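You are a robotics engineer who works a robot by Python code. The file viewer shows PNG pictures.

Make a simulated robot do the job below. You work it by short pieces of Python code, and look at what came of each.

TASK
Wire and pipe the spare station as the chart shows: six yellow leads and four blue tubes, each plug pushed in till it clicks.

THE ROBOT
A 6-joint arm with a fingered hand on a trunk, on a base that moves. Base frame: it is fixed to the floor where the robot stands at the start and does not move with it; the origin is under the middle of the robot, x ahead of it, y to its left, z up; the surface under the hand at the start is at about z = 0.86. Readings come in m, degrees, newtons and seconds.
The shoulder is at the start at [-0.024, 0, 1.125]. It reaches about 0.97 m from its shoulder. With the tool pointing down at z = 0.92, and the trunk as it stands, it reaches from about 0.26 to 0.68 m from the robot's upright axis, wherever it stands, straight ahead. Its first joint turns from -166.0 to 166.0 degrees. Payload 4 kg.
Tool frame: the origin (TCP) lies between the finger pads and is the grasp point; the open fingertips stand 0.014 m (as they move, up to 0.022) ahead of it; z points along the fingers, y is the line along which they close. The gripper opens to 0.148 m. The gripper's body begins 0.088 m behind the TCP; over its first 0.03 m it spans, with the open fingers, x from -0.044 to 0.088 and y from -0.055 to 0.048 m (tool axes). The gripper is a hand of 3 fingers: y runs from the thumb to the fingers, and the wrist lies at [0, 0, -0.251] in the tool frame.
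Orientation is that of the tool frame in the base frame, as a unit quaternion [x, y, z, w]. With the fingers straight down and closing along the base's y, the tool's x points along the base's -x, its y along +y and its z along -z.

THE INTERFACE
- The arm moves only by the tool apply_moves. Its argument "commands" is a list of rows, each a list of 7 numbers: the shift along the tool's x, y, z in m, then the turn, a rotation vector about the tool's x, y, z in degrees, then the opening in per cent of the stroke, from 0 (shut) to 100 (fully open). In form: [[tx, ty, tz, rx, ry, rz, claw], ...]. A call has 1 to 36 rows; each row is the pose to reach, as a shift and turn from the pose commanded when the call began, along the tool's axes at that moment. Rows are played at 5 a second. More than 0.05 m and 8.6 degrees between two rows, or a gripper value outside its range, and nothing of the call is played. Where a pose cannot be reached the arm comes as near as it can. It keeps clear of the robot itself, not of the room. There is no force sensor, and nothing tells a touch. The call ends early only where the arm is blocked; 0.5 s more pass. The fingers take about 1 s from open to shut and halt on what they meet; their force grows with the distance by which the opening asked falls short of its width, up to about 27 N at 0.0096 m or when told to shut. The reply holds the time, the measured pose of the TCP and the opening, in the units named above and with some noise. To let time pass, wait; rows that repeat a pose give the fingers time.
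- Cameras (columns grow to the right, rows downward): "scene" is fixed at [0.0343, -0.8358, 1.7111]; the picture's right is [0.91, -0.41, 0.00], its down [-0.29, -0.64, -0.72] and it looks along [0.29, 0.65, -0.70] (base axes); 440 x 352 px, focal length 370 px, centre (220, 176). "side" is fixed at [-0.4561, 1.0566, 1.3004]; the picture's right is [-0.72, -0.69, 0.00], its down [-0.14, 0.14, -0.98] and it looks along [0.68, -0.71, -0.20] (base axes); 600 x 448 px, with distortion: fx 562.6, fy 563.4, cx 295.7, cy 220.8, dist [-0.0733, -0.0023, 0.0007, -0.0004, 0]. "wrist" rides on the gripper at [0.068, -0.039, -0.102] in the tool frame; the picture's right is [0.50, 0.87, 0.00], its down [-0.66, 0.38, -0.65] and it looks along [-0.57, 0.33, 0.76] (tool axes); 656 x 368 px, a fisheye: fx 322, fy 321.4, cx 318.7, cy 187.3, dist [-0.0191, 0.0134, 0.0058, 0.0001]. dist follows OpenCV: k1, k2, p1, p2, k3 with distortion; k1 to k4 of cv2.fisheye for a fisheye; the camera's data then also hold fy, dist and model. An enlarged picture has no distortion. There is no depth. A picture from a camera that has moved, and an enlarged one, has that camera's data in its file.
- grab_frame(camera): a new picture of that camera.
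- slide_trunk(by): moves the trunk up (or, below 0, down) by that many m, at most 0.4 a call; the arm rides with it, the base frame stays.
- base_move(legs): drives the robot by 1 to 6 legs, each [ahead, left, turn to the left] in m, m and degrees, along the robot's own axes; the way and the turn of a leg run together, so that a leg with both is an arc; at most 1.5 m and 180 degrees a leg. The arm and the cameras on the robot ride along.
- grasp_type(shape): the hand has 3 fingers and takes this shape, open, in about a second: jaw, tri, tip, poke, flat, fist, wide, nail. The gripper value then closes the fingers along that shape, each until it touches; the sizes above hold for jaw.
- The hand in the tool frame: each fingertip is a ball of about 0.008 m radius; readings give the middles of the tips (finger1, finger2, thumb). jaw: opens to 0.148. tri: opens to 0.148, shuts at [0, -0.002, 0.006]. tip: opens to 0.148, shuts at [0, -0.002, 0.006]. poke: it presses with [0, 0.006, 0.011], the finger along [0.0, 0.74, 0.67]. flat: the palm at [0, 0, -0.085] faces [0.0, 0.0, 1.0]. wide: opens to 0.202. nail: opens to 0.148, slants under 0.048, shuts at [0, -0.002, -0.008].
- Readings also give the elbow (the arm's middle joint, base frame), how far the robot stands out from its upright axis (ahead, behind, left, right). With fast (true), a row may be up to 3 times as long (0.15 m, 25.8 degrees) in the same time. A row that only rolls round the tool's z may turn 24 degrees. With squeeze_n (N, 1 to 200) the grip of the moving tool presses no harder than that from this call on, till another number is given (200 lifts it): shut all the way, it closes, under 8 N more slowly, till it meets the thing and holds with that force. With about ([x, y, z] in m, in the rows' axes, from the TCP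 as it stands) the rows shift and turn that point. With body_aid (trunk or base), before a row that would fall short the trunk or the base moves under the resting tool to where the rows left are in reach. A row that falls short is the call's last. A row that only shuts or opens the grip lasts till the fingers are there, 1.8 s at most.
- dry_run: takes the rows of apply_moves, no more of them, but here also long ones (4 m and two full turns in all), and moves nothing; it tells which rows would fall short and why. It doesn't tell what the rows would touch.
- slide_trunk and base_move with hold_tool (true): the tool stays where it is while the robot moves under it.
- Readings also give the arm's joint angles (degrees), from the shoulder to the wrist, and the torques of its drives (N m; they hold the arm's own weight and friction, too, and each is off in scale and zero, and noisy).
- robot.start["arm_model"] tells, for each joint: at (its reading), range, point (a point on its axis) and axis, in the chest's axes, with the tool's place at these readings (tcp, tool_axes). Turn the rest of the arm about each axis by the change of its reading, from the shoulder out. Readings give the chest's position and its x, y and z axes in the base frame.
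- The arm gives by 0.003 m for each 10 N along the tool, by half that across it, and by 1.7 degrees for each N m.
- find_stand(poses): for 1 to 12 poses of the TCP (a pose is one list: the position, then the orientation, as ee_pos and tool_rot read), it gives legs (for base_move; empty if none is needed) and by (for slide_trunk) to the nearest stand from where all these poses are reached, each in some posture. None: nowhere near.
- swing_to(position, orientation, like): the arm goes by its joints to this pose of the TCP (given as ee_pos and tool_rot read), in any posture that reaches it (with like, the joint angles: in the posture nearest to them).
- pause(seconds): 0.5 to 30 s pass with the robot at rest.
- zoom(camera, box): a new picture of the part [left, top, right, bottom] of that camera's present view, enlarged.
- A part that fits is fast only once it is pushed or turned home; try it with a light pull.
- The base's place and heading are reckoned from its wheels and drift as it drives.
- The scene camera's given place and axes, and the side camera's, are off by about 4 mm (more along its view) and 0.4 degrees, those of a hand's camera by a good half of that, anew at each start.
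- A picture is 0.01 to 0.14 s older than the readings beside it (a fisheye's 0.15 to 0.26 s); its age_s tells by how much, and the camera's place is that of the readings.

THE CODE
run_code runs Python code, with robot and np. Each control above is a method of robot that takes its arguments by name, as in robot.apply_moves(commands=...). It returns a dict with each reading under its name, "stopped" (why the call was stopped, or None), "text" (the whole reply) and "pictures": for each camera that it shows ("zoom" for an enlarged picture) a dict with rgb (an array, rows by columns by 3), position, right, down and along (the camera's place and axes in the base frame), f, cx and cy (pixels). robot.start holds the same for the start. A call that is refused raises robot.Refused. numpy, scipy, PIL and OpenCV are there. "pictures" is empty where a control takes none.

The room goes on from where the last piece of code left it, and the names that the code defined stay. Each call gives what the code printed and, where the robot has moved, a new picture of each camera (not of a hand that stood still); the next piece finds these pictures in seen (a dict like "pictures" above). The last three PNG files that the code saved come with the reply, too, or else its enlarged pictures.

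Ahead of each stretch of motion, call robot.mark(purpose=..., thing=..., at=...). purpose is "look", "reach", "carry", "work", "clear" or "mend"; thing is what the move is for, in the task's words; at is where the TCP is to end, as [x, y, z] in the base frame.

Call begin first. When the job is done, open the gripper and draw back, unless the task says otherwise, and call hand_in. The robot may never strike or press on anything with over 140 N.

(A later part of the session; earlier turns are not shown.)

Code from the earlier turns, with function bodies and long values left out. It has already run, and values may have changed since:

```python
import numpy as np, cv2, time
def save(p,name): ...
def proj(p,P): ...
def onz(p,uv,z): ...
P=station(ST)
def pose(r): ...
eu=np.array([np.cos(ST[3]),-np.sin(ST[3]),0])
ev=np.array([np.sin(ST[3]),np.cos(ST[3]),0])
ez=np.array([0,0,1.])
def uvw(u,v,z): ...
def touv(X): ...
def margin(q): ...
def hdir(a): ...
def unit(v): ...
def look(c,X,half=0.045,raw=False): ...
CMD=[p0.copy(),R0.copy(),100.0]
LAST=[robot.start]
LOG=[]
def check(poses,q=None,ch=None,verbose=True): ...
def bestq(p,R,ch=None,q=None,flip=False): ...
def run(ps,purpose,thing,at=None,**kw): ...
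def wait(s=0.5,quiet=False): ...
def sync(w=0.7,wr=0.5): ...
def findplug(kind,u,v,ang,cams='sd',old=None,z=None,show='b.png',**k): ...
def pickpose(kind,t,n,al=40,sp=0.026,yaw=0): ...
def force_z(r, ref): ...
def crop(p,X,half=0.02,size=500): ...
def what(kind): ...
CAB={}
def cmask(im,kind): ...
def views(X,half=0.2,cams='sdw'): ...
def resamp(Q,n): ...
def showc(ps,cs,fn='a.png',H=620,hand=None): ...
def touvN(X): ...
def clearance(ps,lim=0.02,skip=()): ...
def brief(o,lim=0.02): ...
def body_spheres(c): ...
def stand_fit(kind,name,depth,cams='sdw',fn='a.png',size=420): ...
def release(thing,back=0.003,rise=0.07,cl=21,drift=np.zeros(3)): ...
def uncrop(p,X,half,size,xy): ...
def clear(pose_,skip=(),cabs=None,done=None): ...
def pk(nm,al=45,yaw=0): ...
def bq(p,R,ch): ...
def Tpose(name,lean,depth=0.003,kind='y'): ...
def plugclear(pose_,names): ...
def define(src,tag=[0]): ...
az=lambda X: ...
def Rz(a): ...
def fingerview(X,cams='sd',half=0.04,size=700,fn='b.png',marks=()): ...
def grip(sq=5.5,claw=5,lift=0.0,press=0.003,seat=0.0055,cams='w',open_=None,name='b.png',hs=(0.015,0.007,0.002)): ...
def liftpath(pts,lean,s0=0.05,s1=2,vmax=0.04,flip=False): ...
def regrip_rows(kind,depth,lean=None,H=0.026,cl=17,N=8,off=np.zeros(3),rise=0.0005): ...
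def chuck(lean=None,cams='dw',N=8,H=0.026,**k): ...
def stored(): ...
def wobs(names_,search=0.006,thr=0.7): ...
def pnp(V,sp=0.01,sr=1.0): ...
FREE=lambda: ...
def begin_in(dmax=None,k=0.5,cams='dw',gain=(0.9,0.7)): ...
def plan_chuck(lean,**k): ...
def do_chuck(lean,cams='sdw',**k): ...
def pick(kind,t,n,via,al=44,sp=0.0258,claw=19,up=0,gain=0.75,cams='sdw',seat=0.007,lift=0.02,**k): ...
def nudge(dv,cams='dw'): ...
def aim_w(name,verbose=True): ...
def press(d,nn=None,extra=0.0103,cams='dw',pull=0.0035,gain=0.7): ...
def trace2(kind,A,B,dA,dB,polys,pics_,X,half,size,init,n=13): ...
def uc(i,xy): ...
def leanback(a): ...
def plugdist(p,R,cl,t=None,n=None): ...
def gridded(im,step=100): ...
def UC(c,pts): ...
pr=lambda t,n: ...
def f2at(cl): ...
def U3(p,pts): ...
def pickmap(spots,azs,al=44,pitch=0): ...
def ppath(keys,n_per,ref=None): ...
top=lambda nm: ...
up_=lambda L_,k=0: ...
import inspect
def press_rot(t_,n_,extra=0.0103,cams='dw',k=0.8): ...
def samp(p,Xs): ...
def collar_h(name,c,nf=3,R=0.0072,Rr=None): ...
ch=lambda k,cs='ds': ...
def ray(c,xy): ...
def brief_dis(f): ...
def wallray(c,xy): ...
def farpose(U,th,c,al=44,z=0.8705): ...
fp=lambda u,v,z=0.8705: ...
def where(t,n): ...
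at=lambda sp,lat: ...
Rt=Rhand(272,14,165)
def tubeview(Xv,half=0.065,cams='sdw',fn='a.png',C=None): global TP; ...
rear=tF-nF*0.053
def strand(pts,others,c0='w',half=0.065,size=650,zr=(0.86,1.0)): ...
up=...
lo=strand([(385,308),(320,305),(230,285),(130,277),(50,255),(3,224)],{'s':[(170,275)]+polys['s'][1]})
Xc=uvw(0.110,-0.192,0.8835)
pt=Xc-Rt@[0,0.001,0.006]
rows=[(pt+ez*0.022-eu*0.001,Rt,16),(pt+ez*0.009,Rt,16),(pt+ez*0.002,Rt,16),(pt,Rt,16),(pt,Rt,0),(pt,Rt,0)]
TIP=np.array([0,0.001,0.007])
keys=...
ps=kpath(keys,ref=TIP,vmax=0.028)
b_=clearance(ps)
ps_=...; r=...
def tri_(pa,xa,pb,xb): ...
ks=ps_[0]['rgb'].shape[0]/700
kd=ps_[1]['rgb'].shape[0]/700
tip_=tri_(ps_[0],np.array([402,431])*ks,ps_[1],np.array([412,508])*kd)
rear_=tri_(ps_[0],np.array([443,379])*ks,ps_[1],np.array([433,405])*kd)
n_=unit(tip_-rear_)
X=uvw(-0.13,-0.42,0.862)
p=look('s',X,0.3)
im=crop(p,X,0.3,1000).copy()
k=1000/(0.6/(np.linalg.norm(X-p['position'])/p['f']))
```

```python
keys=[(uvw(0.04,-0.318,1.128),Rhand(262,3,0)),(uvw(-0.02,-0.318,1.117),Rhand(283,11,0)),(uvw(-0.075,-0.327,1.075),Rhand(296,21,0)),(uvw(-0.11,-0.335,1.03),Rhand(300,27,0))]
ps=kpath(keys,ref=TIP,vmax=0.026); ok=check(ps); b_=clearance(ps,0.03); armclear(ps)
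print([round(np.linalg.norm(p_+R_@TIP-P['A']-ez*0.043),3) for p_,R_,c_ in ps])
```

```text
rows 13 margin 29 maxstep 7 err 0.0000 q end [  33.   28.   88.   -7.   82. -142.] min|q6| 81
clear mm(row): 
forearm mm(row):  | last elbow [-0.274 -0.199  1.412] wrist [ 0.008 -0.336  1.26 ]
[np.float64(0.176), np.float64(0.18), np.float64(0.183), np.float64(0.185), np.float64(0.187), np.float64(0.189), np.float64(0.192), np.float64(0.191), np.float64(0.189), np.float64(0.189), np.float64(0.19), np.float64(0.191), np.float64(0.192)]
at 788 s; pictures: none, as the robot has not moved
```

```python
ref=LOG[-1]; r=run(ps,'mend','blue tube (lay its plug on the free table)'); wait(0.8,True); sync(0.25,0.25); print(force_z(LAST[0],ref))
ps_=views(uvw(-0.06,-0.34,0.95),0.18,'sd'); showc(ps_,[],'a.png',H=700)
```

```text
rows 13 margin 29 maxstep 7 err 0.0000 q end [  33.   28.   88.   -7.   82. -142.] min|q6| 81
t 790.6 stop None uvz [-0.1053 -0.3357  1.0369] err(world mm) [1.1 0.  0.9] rot [-0.1   0.08  0.32] gap 0.0
  tips [[6.9, 5.2, 8.5], [-8.0, 5.2, 6.6], [-0.4, -6.2, 8.2]] q [33.2, 28.2, 0.0, 87.6, -7.1, 82.6, -142.5] tq [1.12, -19.38, 0.11, -6.35, -0.21, 0.41, 0.09]
[ 2.7 -0.4  1.7]
at 791 s; pictures: scene, wrist, side, a.png
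```

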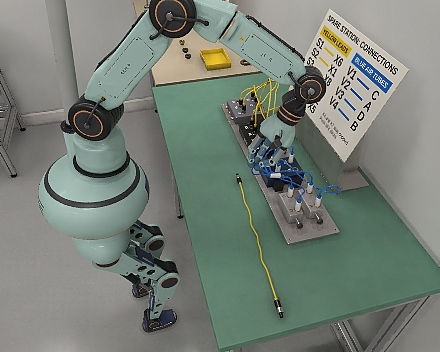

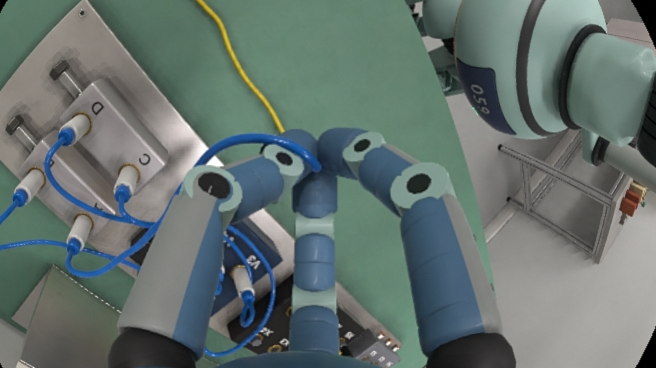

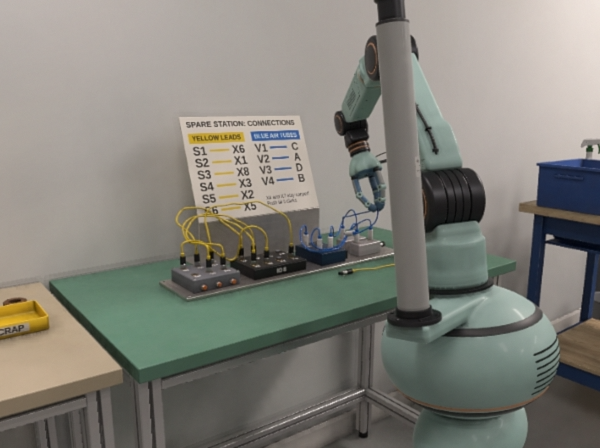

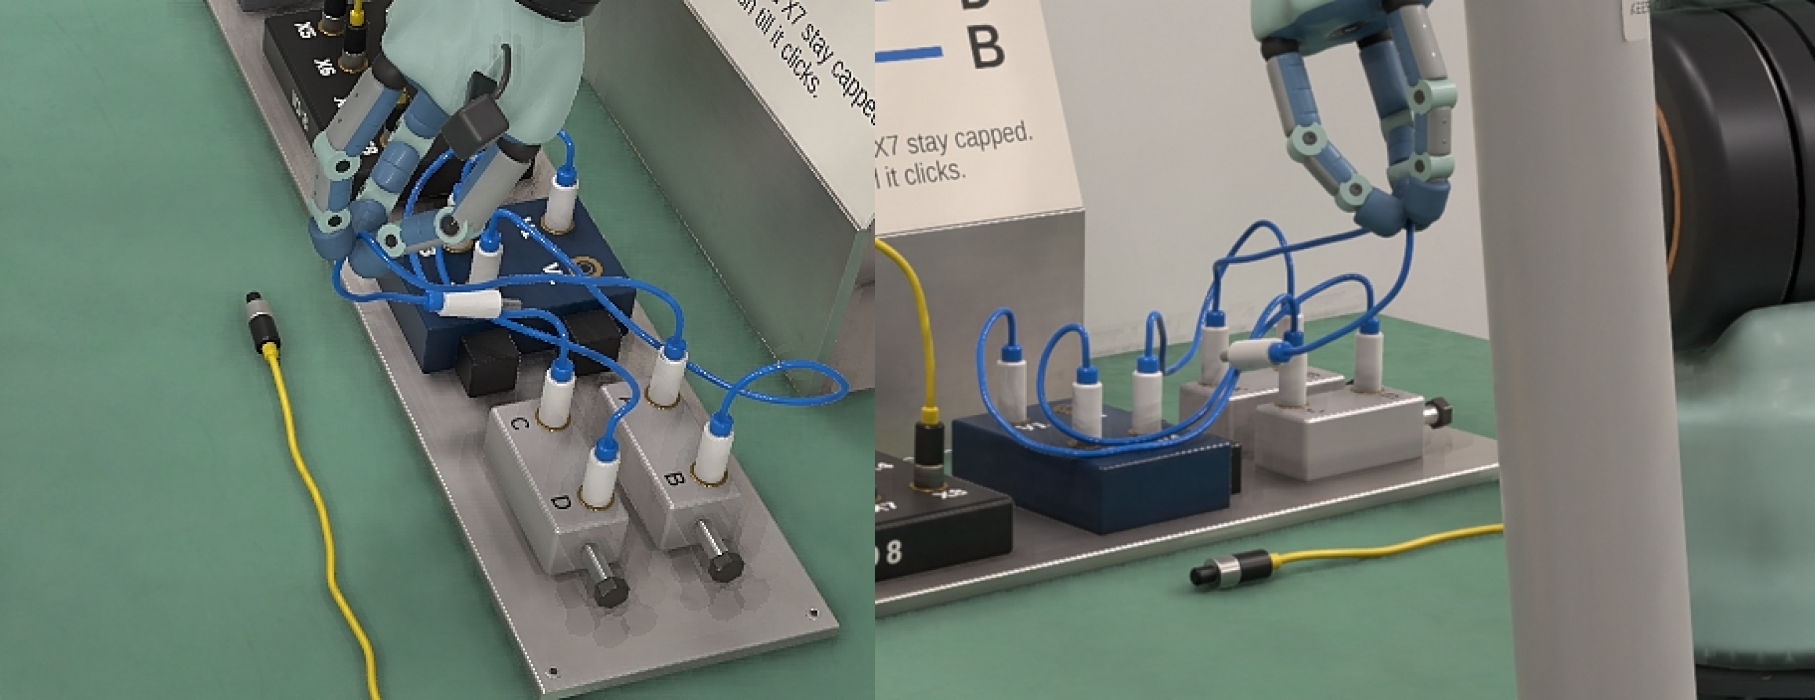

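```python
keys=[(uvw(-0.118,-0.336,1.036),Rhand(298,38,355)),(uvw(-0.124,-0.337,1.04),Rhand(295,50,350))]
ps=kpath(keys,ref=TIP,vmax=0.02,wmax=6); ok=check(ps); b_=clearance(ps,0.03); print([round(np.linalg.norm(p_+R_@TIP-P['A']-ez*0.043),3) for p_,R_,c_ in ps])
r=run(ps,'mend','blue tube (lay its plug on the free table)'); wait(1.0,True); sync(0.25,0.25)
ps_=views(uvw(-0.06,-0.34,0.95),0.18,'sd'); showc(ps_,[],'a.png',H=700)
```

```text
rows 6 margin 6 maxstep 6 err 0.0000 q end [  34.   43.   70.   -9.  109. -140.] min|q6| 85
clear mm(row): 
[np.float64(0.194), np.float64(0.199), np.float64(0.203), np.float64(0.206), np.float64(0.208), np.float64(0.208)]
rows 6 margin 6 maxstep 6 err 0.0000 q end [  34.   43.   70.   -9.  109. -140.] min|q6| 85
t 793.0 stop None uvz [-0.1188 -0.3393  1.0422] err(world mm) [-0.4 -0.4 -1.9] rot [ 0.23  0.16 -0.14] gap 0.0
  tips [[6.9, 5.2, 8.5], [-8.0, 5.2, 6.6], [-0.4, -6.2, 8.2]] q [33.7, 43.2, 0.0, 69.7, -8.5, 109.3, -140.4] tq [1.22, -22.46, 0.26, -6.31, -0.43, 1.05, -0.03]
at 794 s; pictures: scene, wrist, side, a.png
```

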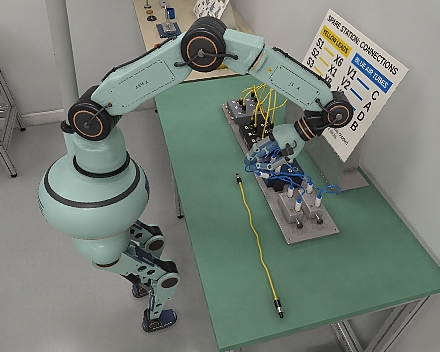

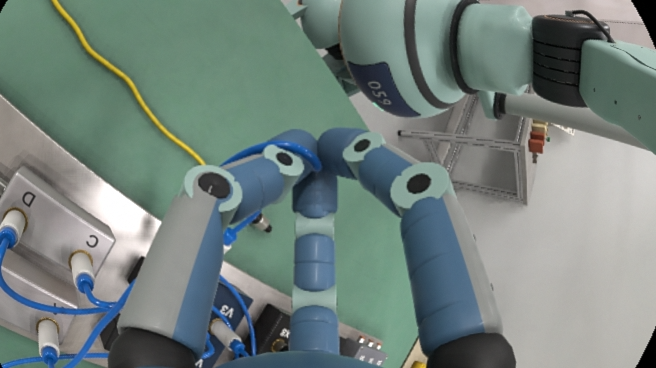

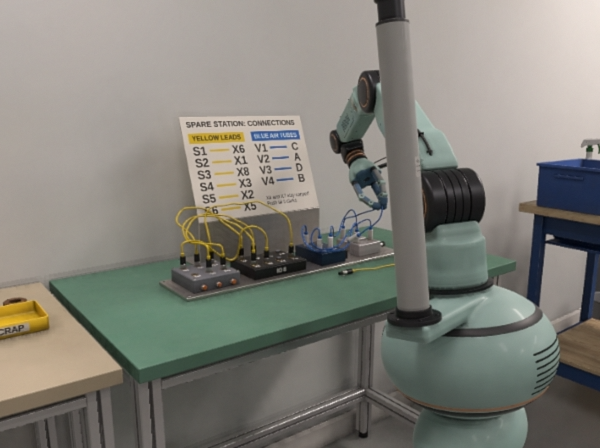

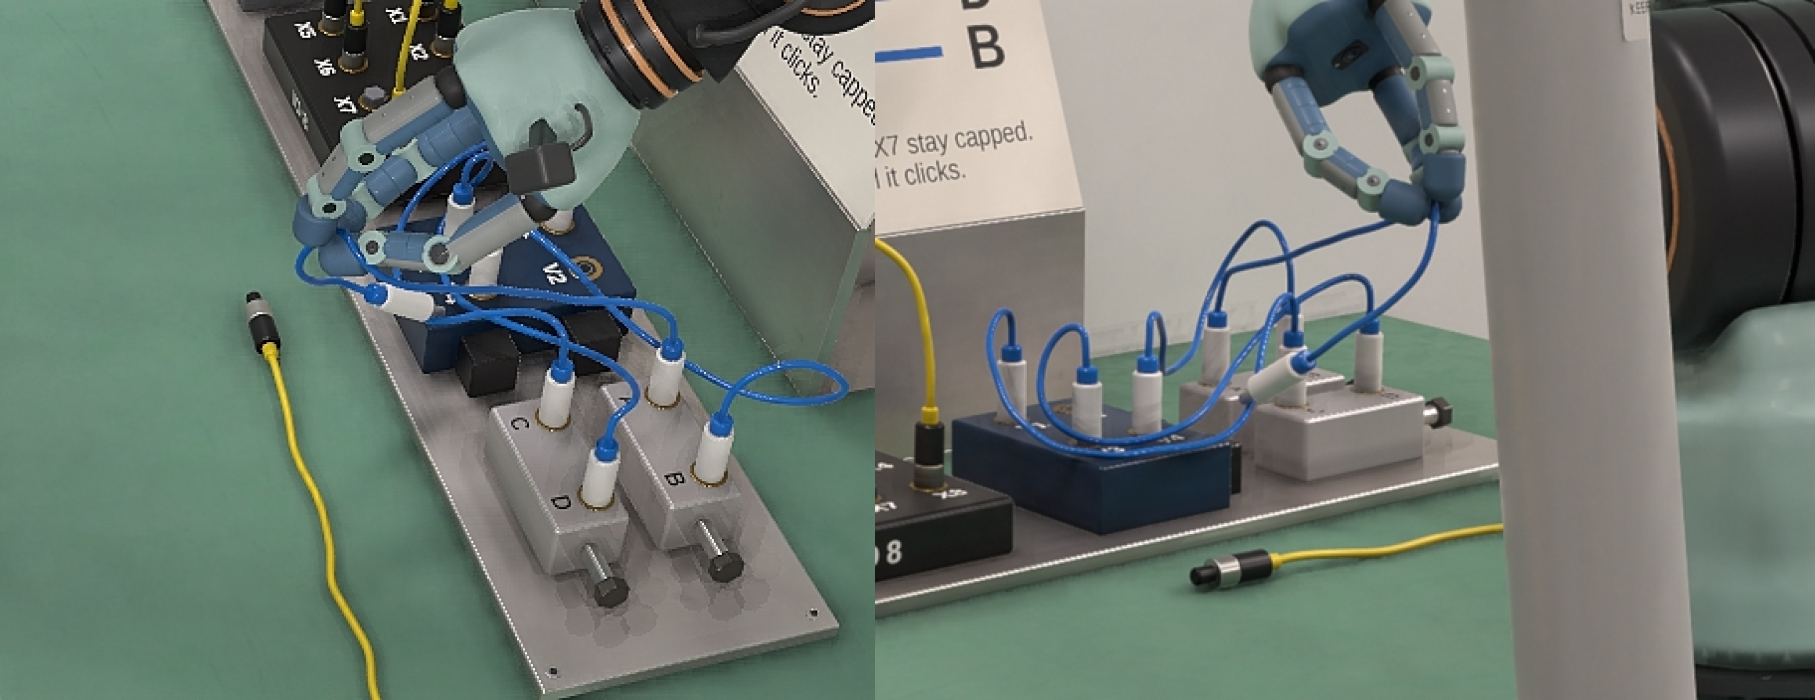

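```python
keys=[(uvw(-0.098,-0.345,1.078),Rhand(296,42,352)),(uvw(-0.066,-0.365,1.108),Rhand(297,35,355))]
ps=kpath(keys,ref=TIP,vmax=0.022,wmax=6); ok=check(ps); b_=clearance(ps,0.03); print([round(np.linalg.norm(p_+R_@TIP-P['A']-ez*0.043),3) for p_,R_,c_ in ps])
r=run(ps,'mend','blue tube (lay its plug on the free table)'); wait(1.0,True); sync(0.25,0.25)
ps_=views(uvw(-0.04,-0.36,0.99),0.18,'sd'); showc(ps_,[],'a.png',H=700)
```

```text
rows 6 margin 5 maxstep 4 err 0.0000 q end [  35.   40.   57.   -8.  110. -144.] min|q6| 109
clear mm(row): 
[np.float64(0.208), np.float64(0.207), np.float64(0.206), np.float64(0.205), np.float64(0.204), np.float64(0.204)]
rows 6 margin 5 maxstep 4 err 0.0000 q end [  35.   40.   57.   -8.  110. -144.] min|q6| 109
t 795.6 stop None uvz [-0.0604 -0.3679  1.1121] err(world mm) [ 1.  -1.9 -1.3] rot [-0.08 -0.05 -0.3 ] gap 0.0
  tips [[6.9, 5.2, 8.5], [-8.0, 5.2, 6.6], [-0.4, -6.2, 8.2]] q [34.7, 40.0, 0.0, 56.4, -8.2, 110.1, -143.8] tq [1.61, -22.76, -0.6, -6.95, -0.44, 0.92, 0.06]
at 797 s; pictures: scene, wrist, side, a.png
```

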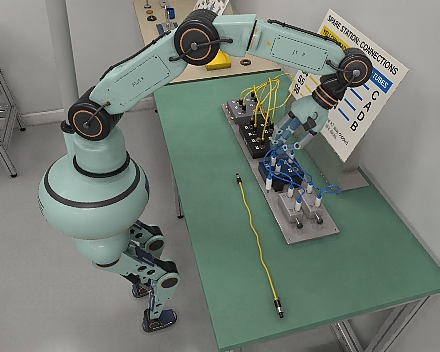

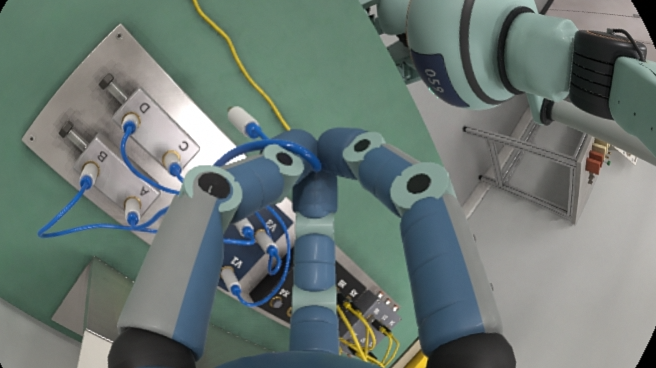

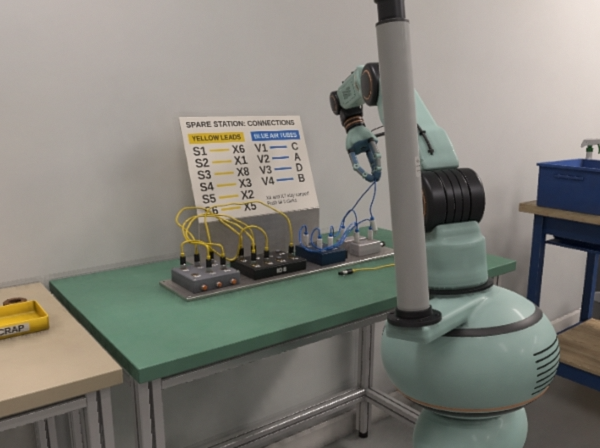

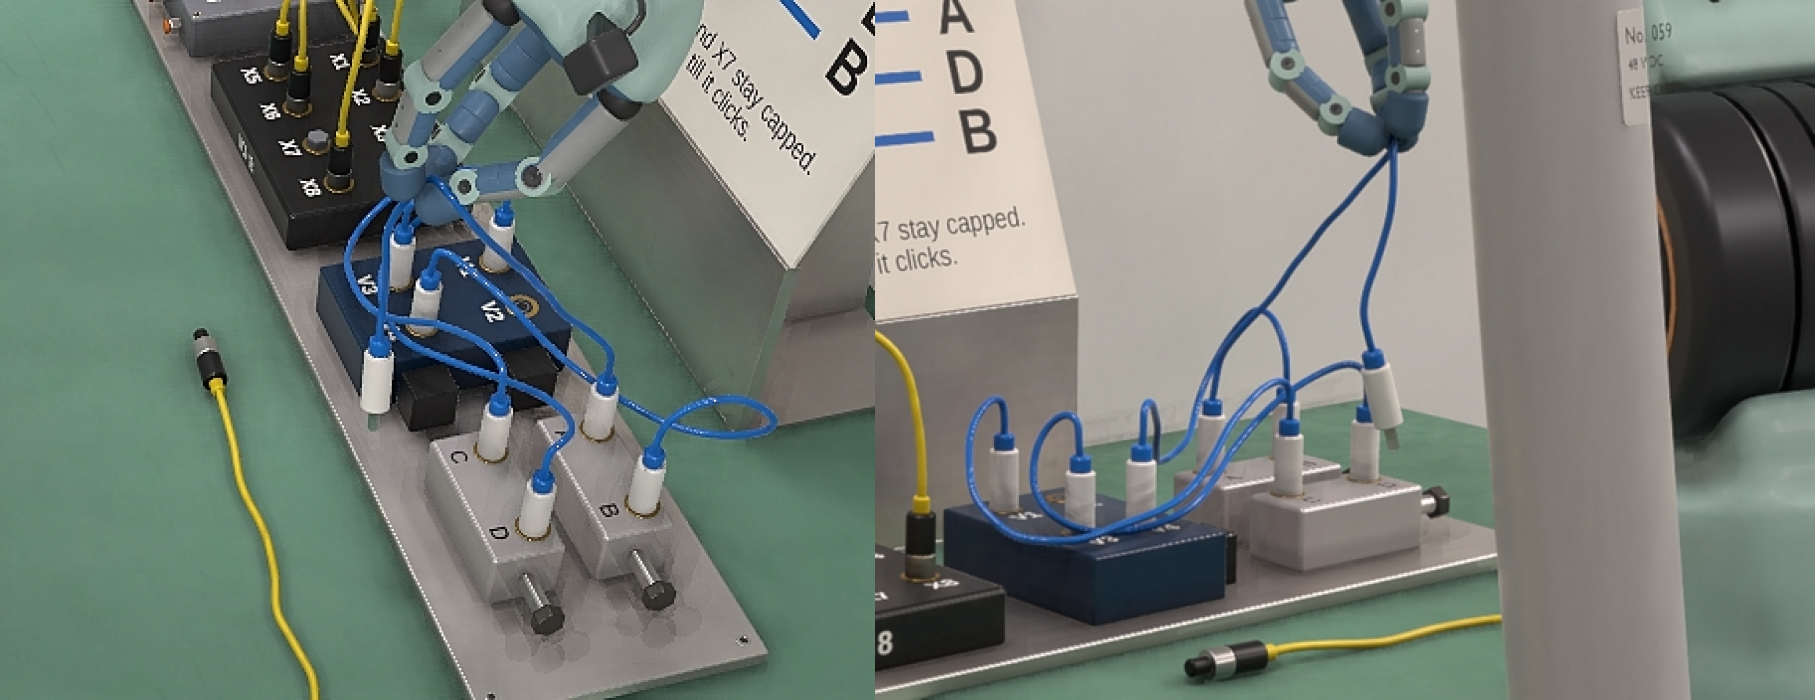

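```python
ks=ps_[0]['rgb'].shape[0]/700; kd=ps_[1]['rgb'].shape[0]/700
tip_=tri_(ps_[0],np.array([373,428])*ks,ps_[1],np.array([518,447])*kd); rear_=tri_(ps_[0],np.array([379,337])*ks,ps_[1],np.array([497,352])*kd); n_=unit(tip_-rear_)
print(touv(tip_).round(3),touv(rear_).round(3),'az %.0f pitch %.0f'%(np.degrees(np.arctan2(n_@ev,n_@eu)),np.degrees(np.arcsin(n_[2]))),touv(CMD[0]+CMD[1]@TIP).round(3))
pickmap([(0.0,-0.56),(-0.03,-0.56),(-0.06,-0.56)],[200,215,230,245,260,280,300,320,340,0,20],kind='b')
keys=[(uvw(-0.055,-0.44,1.095),Rhand(299,30,10)),(uvw(-0.02,-0.505,1.062),Rhand(300,27,30)),(uvw(-0.005,-0.535,1.03),Rhand(300,27,40))]
ps=kpath(keys,ref=TIP,vmax=0.024,wmax=6); ok=check(ps); b_=clearance(ps,0.03); print([round(np.linalg.norm(p_+R_@TIP-P['A']-ez*0.043),3) for p_,R_,c_ in ps])
```

```text
[-0.073 -0.365  0.945] [-0.07  -0.351  0.996] az -103 pitch -74 [-0.066 -0.365  1.108]
(0.0, -0.56) 200:-- 215:-- 230:cV4-6(m37) 245:cV43(m54) 260:cV36(m66) 280:cV311(m53) 300:plate9(m31) 320:-- 340:plate9(m42) 0:plate16(m54) 20:plate26(m60)
(-0.03, -0.56) 200:-- 215:plate7(m25) 230:cV45(m43) 245:plate9(m58) 260:cV37(m60) 280:plate12(m47) 300:plate9(m22) 320:-- 340:plate9(m41) 0:plate16(m50) 20:plate26(m59)
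(-0.06, -0.56) 200:plate9(m8) 215:plate7(m33) 230:plate11(m48) 245:cV311(m61) 260:plate21(m53) 280:plate12(m41) 300:plate9(m13) 320:-- 340:plate15(m37) 0:plate25(m46) 20:plate34(m58)
rows 10 margin 6 maxstep 3 err 0.0000 q end [  40.   51.   45.  -21.   87. -149.] min|q6| 87
clear mm(row): 
[np.float64(0.202), np.float64(0.201), np.float64(0.201), np.float64(0.203), np.float64(0.202), np.float64(0.2), np.float64(0.199), np.float64(0.201), np.float64(0.202), np.float64(0.202)]
at 797 s; pictures: none, as the robot has not moved
```

```python
keys=[(uvw(-0.074,-0.435,1.082),Rhand(298,31,10)),(uvw(-0.082,-0.484,1.036),Rhand(299,28,25)),(uvw(-0.083,-0.487,1.022),Rhand(299,28,28))]
ps=kpath(keys,ref=TIP,vmax=0.02,wmax=6); ok=check(ps); b_=clearance(ps,0.03); print([round(np.linalg.norm(p_+R_@TIP-P['A']-ez*0.043),3) for p_,R_,c_ in ps])
r=run(ps,'mend','blue tube (lay its plug on the free table)'); wait(0.6,True); sync(0.25,0.25)
ps_=views(uvw(-0.06,-0.45,0.94),0.15,'sw'); showc(ps_,[],'a.png',H=700)
```

```text
rows 10 margin 6 maxstep 4 err 0.0000 q end [  41.   38.   73.  -19.   79. -145.] min|q6| 79
clear mm(row): 
[np.float64(0.203), np.float64(0.202), np.float64(0.202), np.float64(0.203), np.float64(0.204), np.float64(0.206), np.float64(0.208), np.float64(0.208), np.float64(0.206), np.float64(0.205)]
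rows 10 margin 6 maxstep 4 err 0.0000 q end [  41.   38.   73.  -19.   79. -145.] min|q6| 79
t 800.0 stop None uvz [-0.0786 -0.485   1.0285] err(world mm) [1.2 1.1 0.3] rot [-0.11 -0.03  0.28] gap 0.0
  tips [[6.9, 5.2, 8.5], [-8.0, 5.2, 6.6], [-0.4, -6.2, 8.2]] q [40.9, 38.1, 0.0, 72.3, -19.5, 78.9, -144.8] tq [2.97, -22.26, -0.13, -6.47, -1.48, 0.59, 0.1]
at 801 s; pictures: scene, wrist, side, a.png
```

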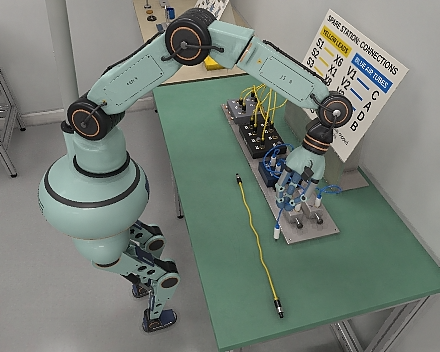

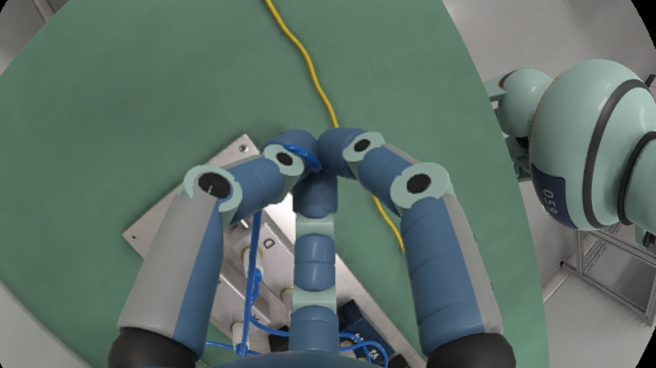

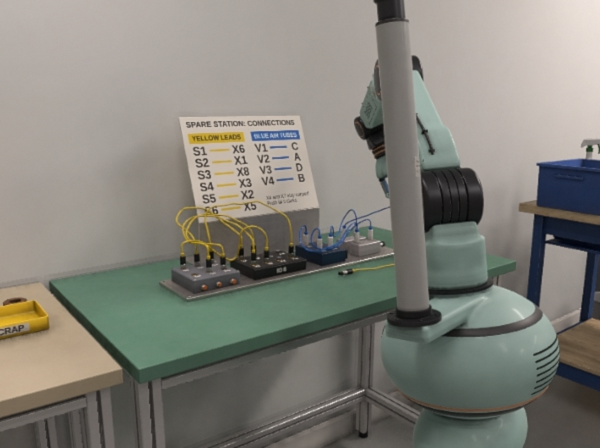

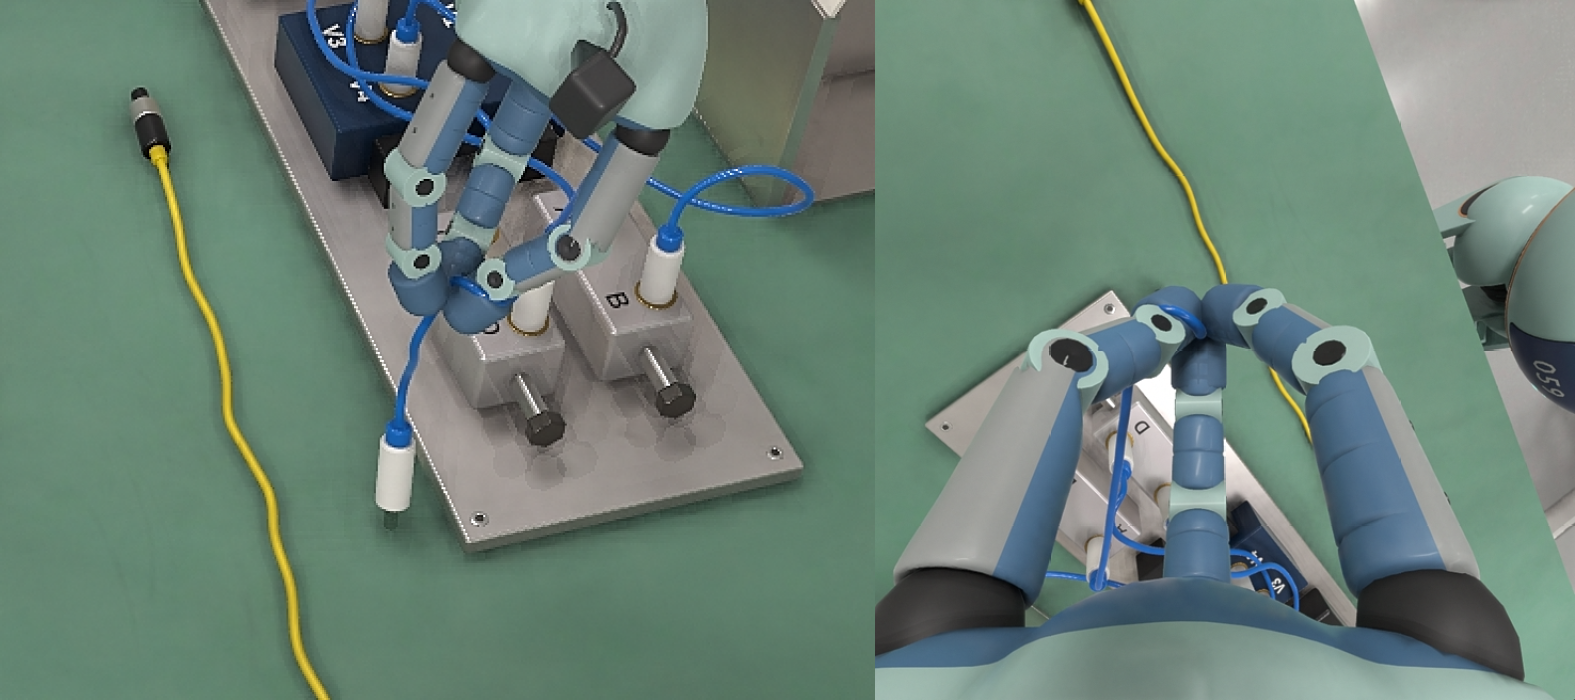

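```python
ks=ps_[0]['rgb'].shape[0]/700; N_=onz(ps_[0],np.array([390,527])*ks,0.861); print(touv(N_).round(3),force_z(LAST[0],ref)); U=touv(N_)
keys=[(uvw(-0.088,U[1]+0.045,1.012),Rhand(299,28,30)),(uvw(-0.096,U[1]+0.092,0.982),Rhand(300,26,40)),(uvw(-0.102,U[1]+0.126,0.94),Rhand(300,22,55))]
ps=kpath(keys,ref=TIP,vmax=0.018,wmax=6); ok=check(ps); b_=clearance(ps,0.03); print([round(np.linalg.norm(p_+R_@TIP-N_),3) for p_,R_,c_ in ps])
r=run(ps,'mend','blue tube (lay its plug on the free table)'); wait(0.6,True); sync(0.25,0.25)
ps_=views(uvw(-0.06,-0.42,0.92),0.15,'sw'); showc(ps_,[],'a.png',H=700)
```

```text
[-0.083 -0.478  0.861] [ 5.2  2.7 -1.8]
rows 11 margin 28 maxstep 5 err 0.0000 q end [  29.   26.  108.  -24.   48. -122.] min|q6| 48
clear mm(row): 
[np.float64(0.161), np.float64(0.159), np.float64(0.158), np.float64(0.157), np.float64(0.156), np.float64(0.154), np.float64(0.152), np.float64(0.151), np.float64(0.15), np.float64(0.15), np.float64(0.15)]
rows 11 margin 28 maxstep 5 err 0.0000 q end [  29.   26.  108.  -24.   48. -122.] min|q6| 48
t 803.3 stop None uvz [-0.099  -0.3499  0.9478] err(world mm) [1.1 0.8 1.2] rot [-0.13  0.1  -0.38] gap 0.0
  tips [[6.9, 5.2, 8.5], [-8.0, 5.2, 6.6], [-0.4, -6.2, 8.2]] q [28.4, 25.8, 0.0, 107.7, -23.9, 48.6, -121.6] tq [0.52, -17.99, -0.22, -5.13, -0.24, 0.13, 0.01]
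at 804 s; pictures: scene, wrist, side, a.png
```

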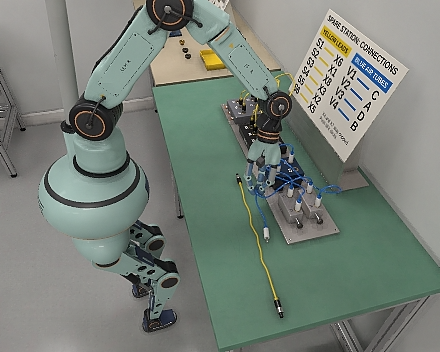

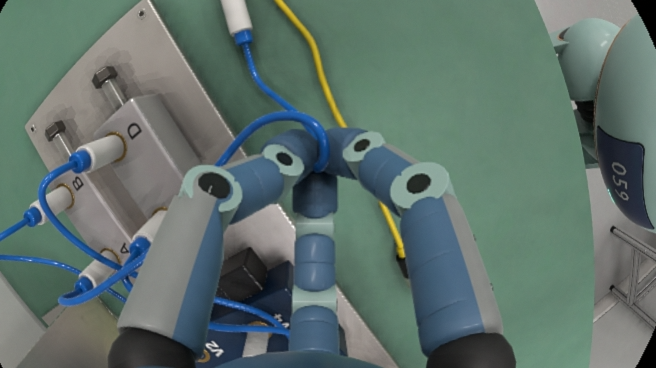

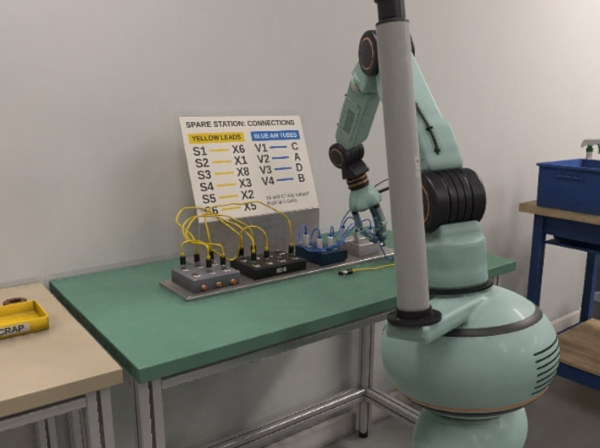

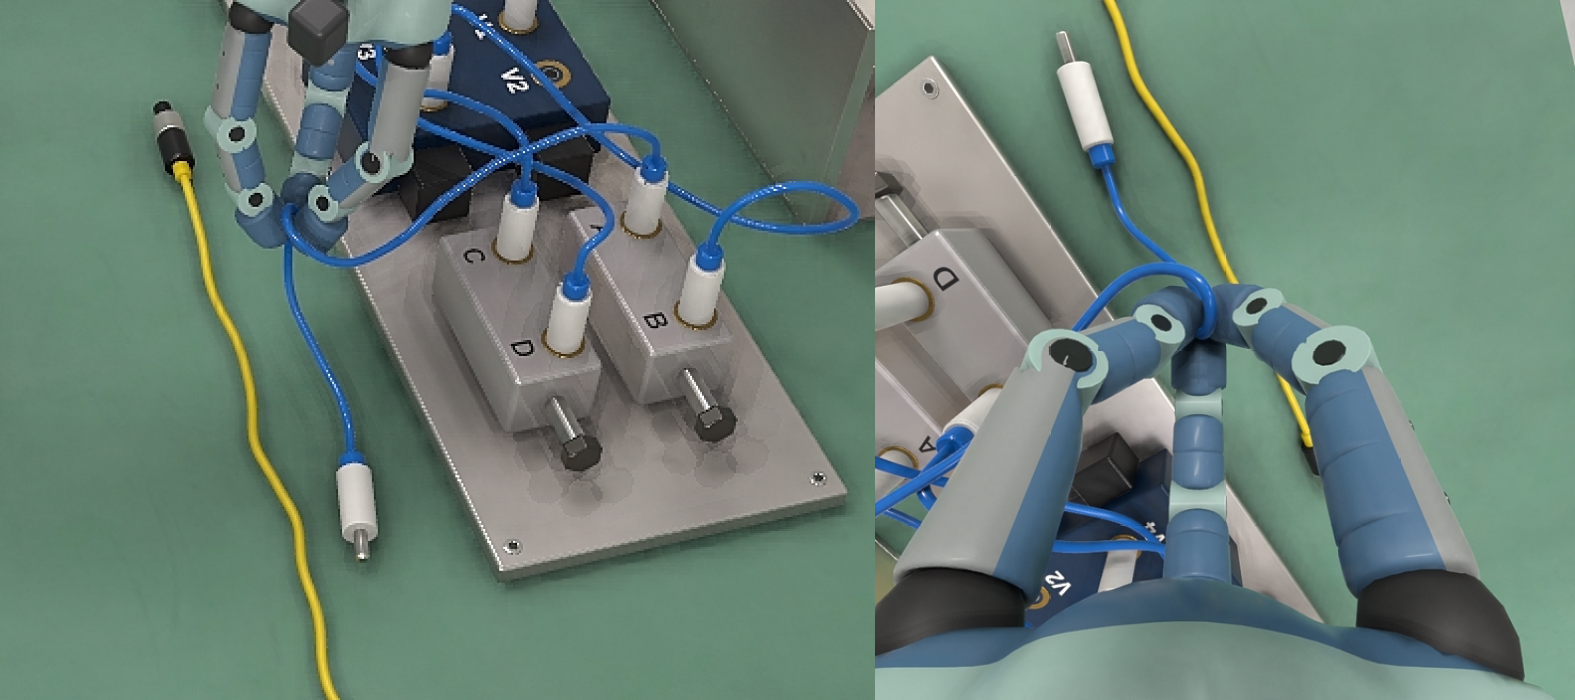

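```python
p0,R0=CMD[0].copy(),CMD[1].copy()
rows=[(p0,R0,19),(p0+ez*0.012,R0,19),(p0+ez*0.035+hdir(290)*0.008,R0,19),(p0+ez*0.058+hdir(280)*0.02,R0,19),(p0+ez*0.065+hdir(280)*0.026,R0,19)]
r=run(rows,'clear','blue tube'); wait(0.8,True); sync(0.25,0.25)
ps_=views(uvw(-0.06,-0.42,0.92),0.17,'sw'); showc(ps_,[],'a.png',H=700)
```

```text
rows 5 margin 39 maxstep 3 err 0.0000 q end [  32.   21.  102.  -21.   57. -130.] min|q6| 49
t 806.0 stop None uvz [-0.095  -0.3756  1.0123] err(world mm) [0.4 0.6 0.3] rot [ 0.   -0.02 -0.28] gap 0.0274
  tips [[18.3, 11.3, 6.0], [-18.5, 11.0, 6.1], [0.2, -21.7, 6.2]] q [31.6, 21.4, 0.0, 102.3, -21.0, 56.7, -129.4] tq [0.92, -16.64, -0.29, -6.31, -0.4, 0.26, 0.08]
at 807 s; pictures: scene, wrist, side, a.png
```

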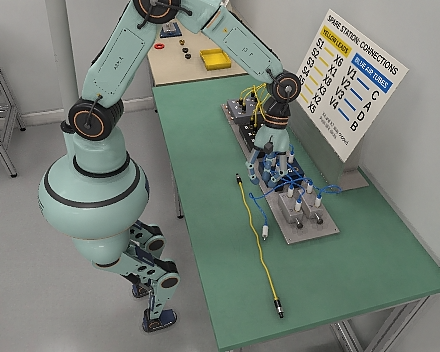

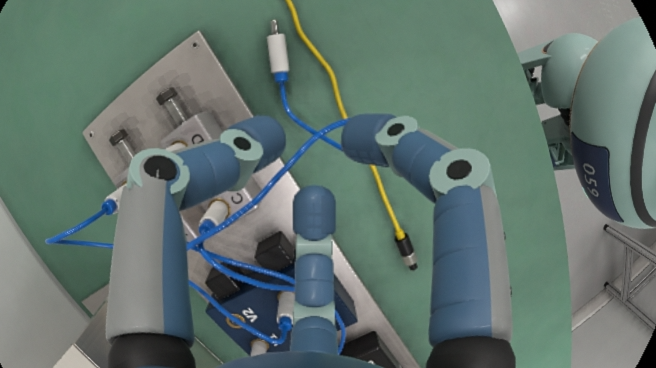

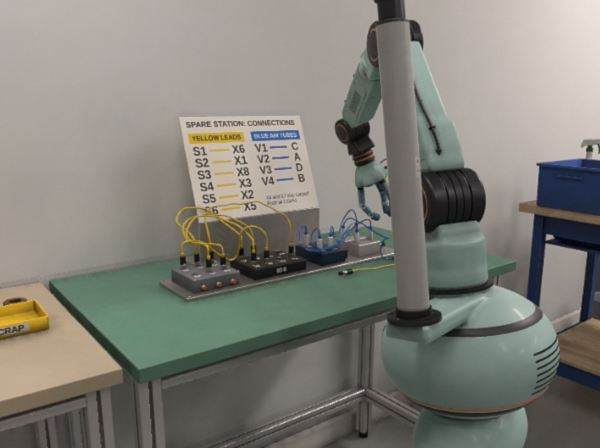

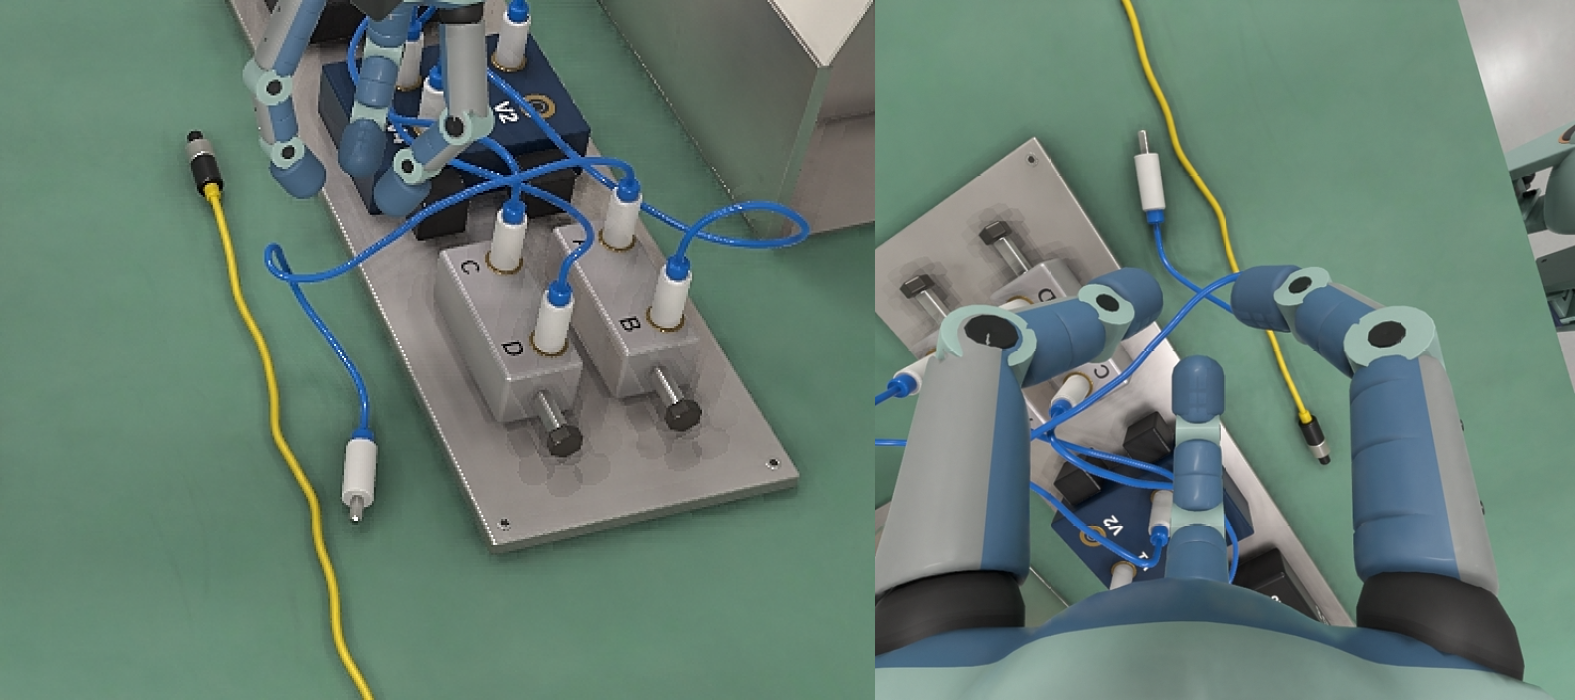

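```python
ks=ps_[0]['rgb'].shape[0]/700; a_=onz(ps_[0],np.array([356,516])*ks,0.867); b_=onz(ps_[0],np.array([363,432])*ks,0.867); n_=unit(a_-b_); U=touv(a_)
tF,nF,_=findplug('b',U[0],U[1],np.degrees(np.arctan2(n_@ev,n_@eu)),cams='s')
CAB['Y4']=resamp(np.array([onz(ps_[0],np.array(x)*ks,0.8625) for x in [(213,195),(228,235),(237,290),(262,345),(273,400),(280,440),(308,490),(320,545),(334,600),(337,635),(368,698)]]),90)
for al in (43,44):
  for yaw in (0,8,15):
    pg,R,pin,nh=pickpose('b',tF,nF,al,0.026,yaw); q=bestq(pg,R); print(al,yaw,None if q is None else (q.round(0).tolist(),round(margin(q))),brief(clear((pg,R,19)),0.03))
feet(['A','B','C','D','V1','V3','V4'],'s','a.png',ncol=4); print([ (k,depth_of(k,'s')[0]) for k in ['A','B','C','D','V1','V3','V4']])
```

```text
tip uv [-0.1147 -0.4688  0.8669] ang -113.8 pitch -0.0 [(168, 169, 0.11)] score 4.8
43 0 ([26.0, 43.0, 103.0, -59.0, 53.0, -35.0], 44) plate -4 table -2 cY4 2 cyl 4 cV1 13 pC 14 cV4 25 pD 26
43 8 ([26.0, 40.0, 109.0, -68.0, 48.0, -33.0], 38) plate -3 table -2 cY4 -0 cyl 9 cV1 21 pC 24
43 15 ([26.0, 39.0, 113.0, -76.0, 45.0, -30.0], 34) table -2 plate -2 cY4 -2 cyl 13
44 0 ([26.0, 42.0, 103.0, -58.0, 52.0, -36.0], 44) plate -3 table -2 cY4 2 cyl 4 pC 15 cV1 16 pD 26 cV4 29
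44 8 ([26.0, 40.0, 109.0, -67.0, 47.0, -34.0], 38) plate -3 table -2 cY4 0 cyl 9 cV1 24 pC 24
44 15 ([26.0, 38.0, 113.0, -76.0, 44.0, -31.0], 34) table -2 plate -2 cY4 -1 cyl 13
[('A', [np.float64(-0.23)]), ('B', [np.float64(-0.49)]), ('C', [np.float64(-0.32)]), ('D', [np.float64(-0.17)]), ('V1', [np.float64(-0.23)]), ('V3', [np.float64(-0.41)]), ('V4', [np.float64(-0.03)])]
at 807 s; pictures: b.png, a.png
```

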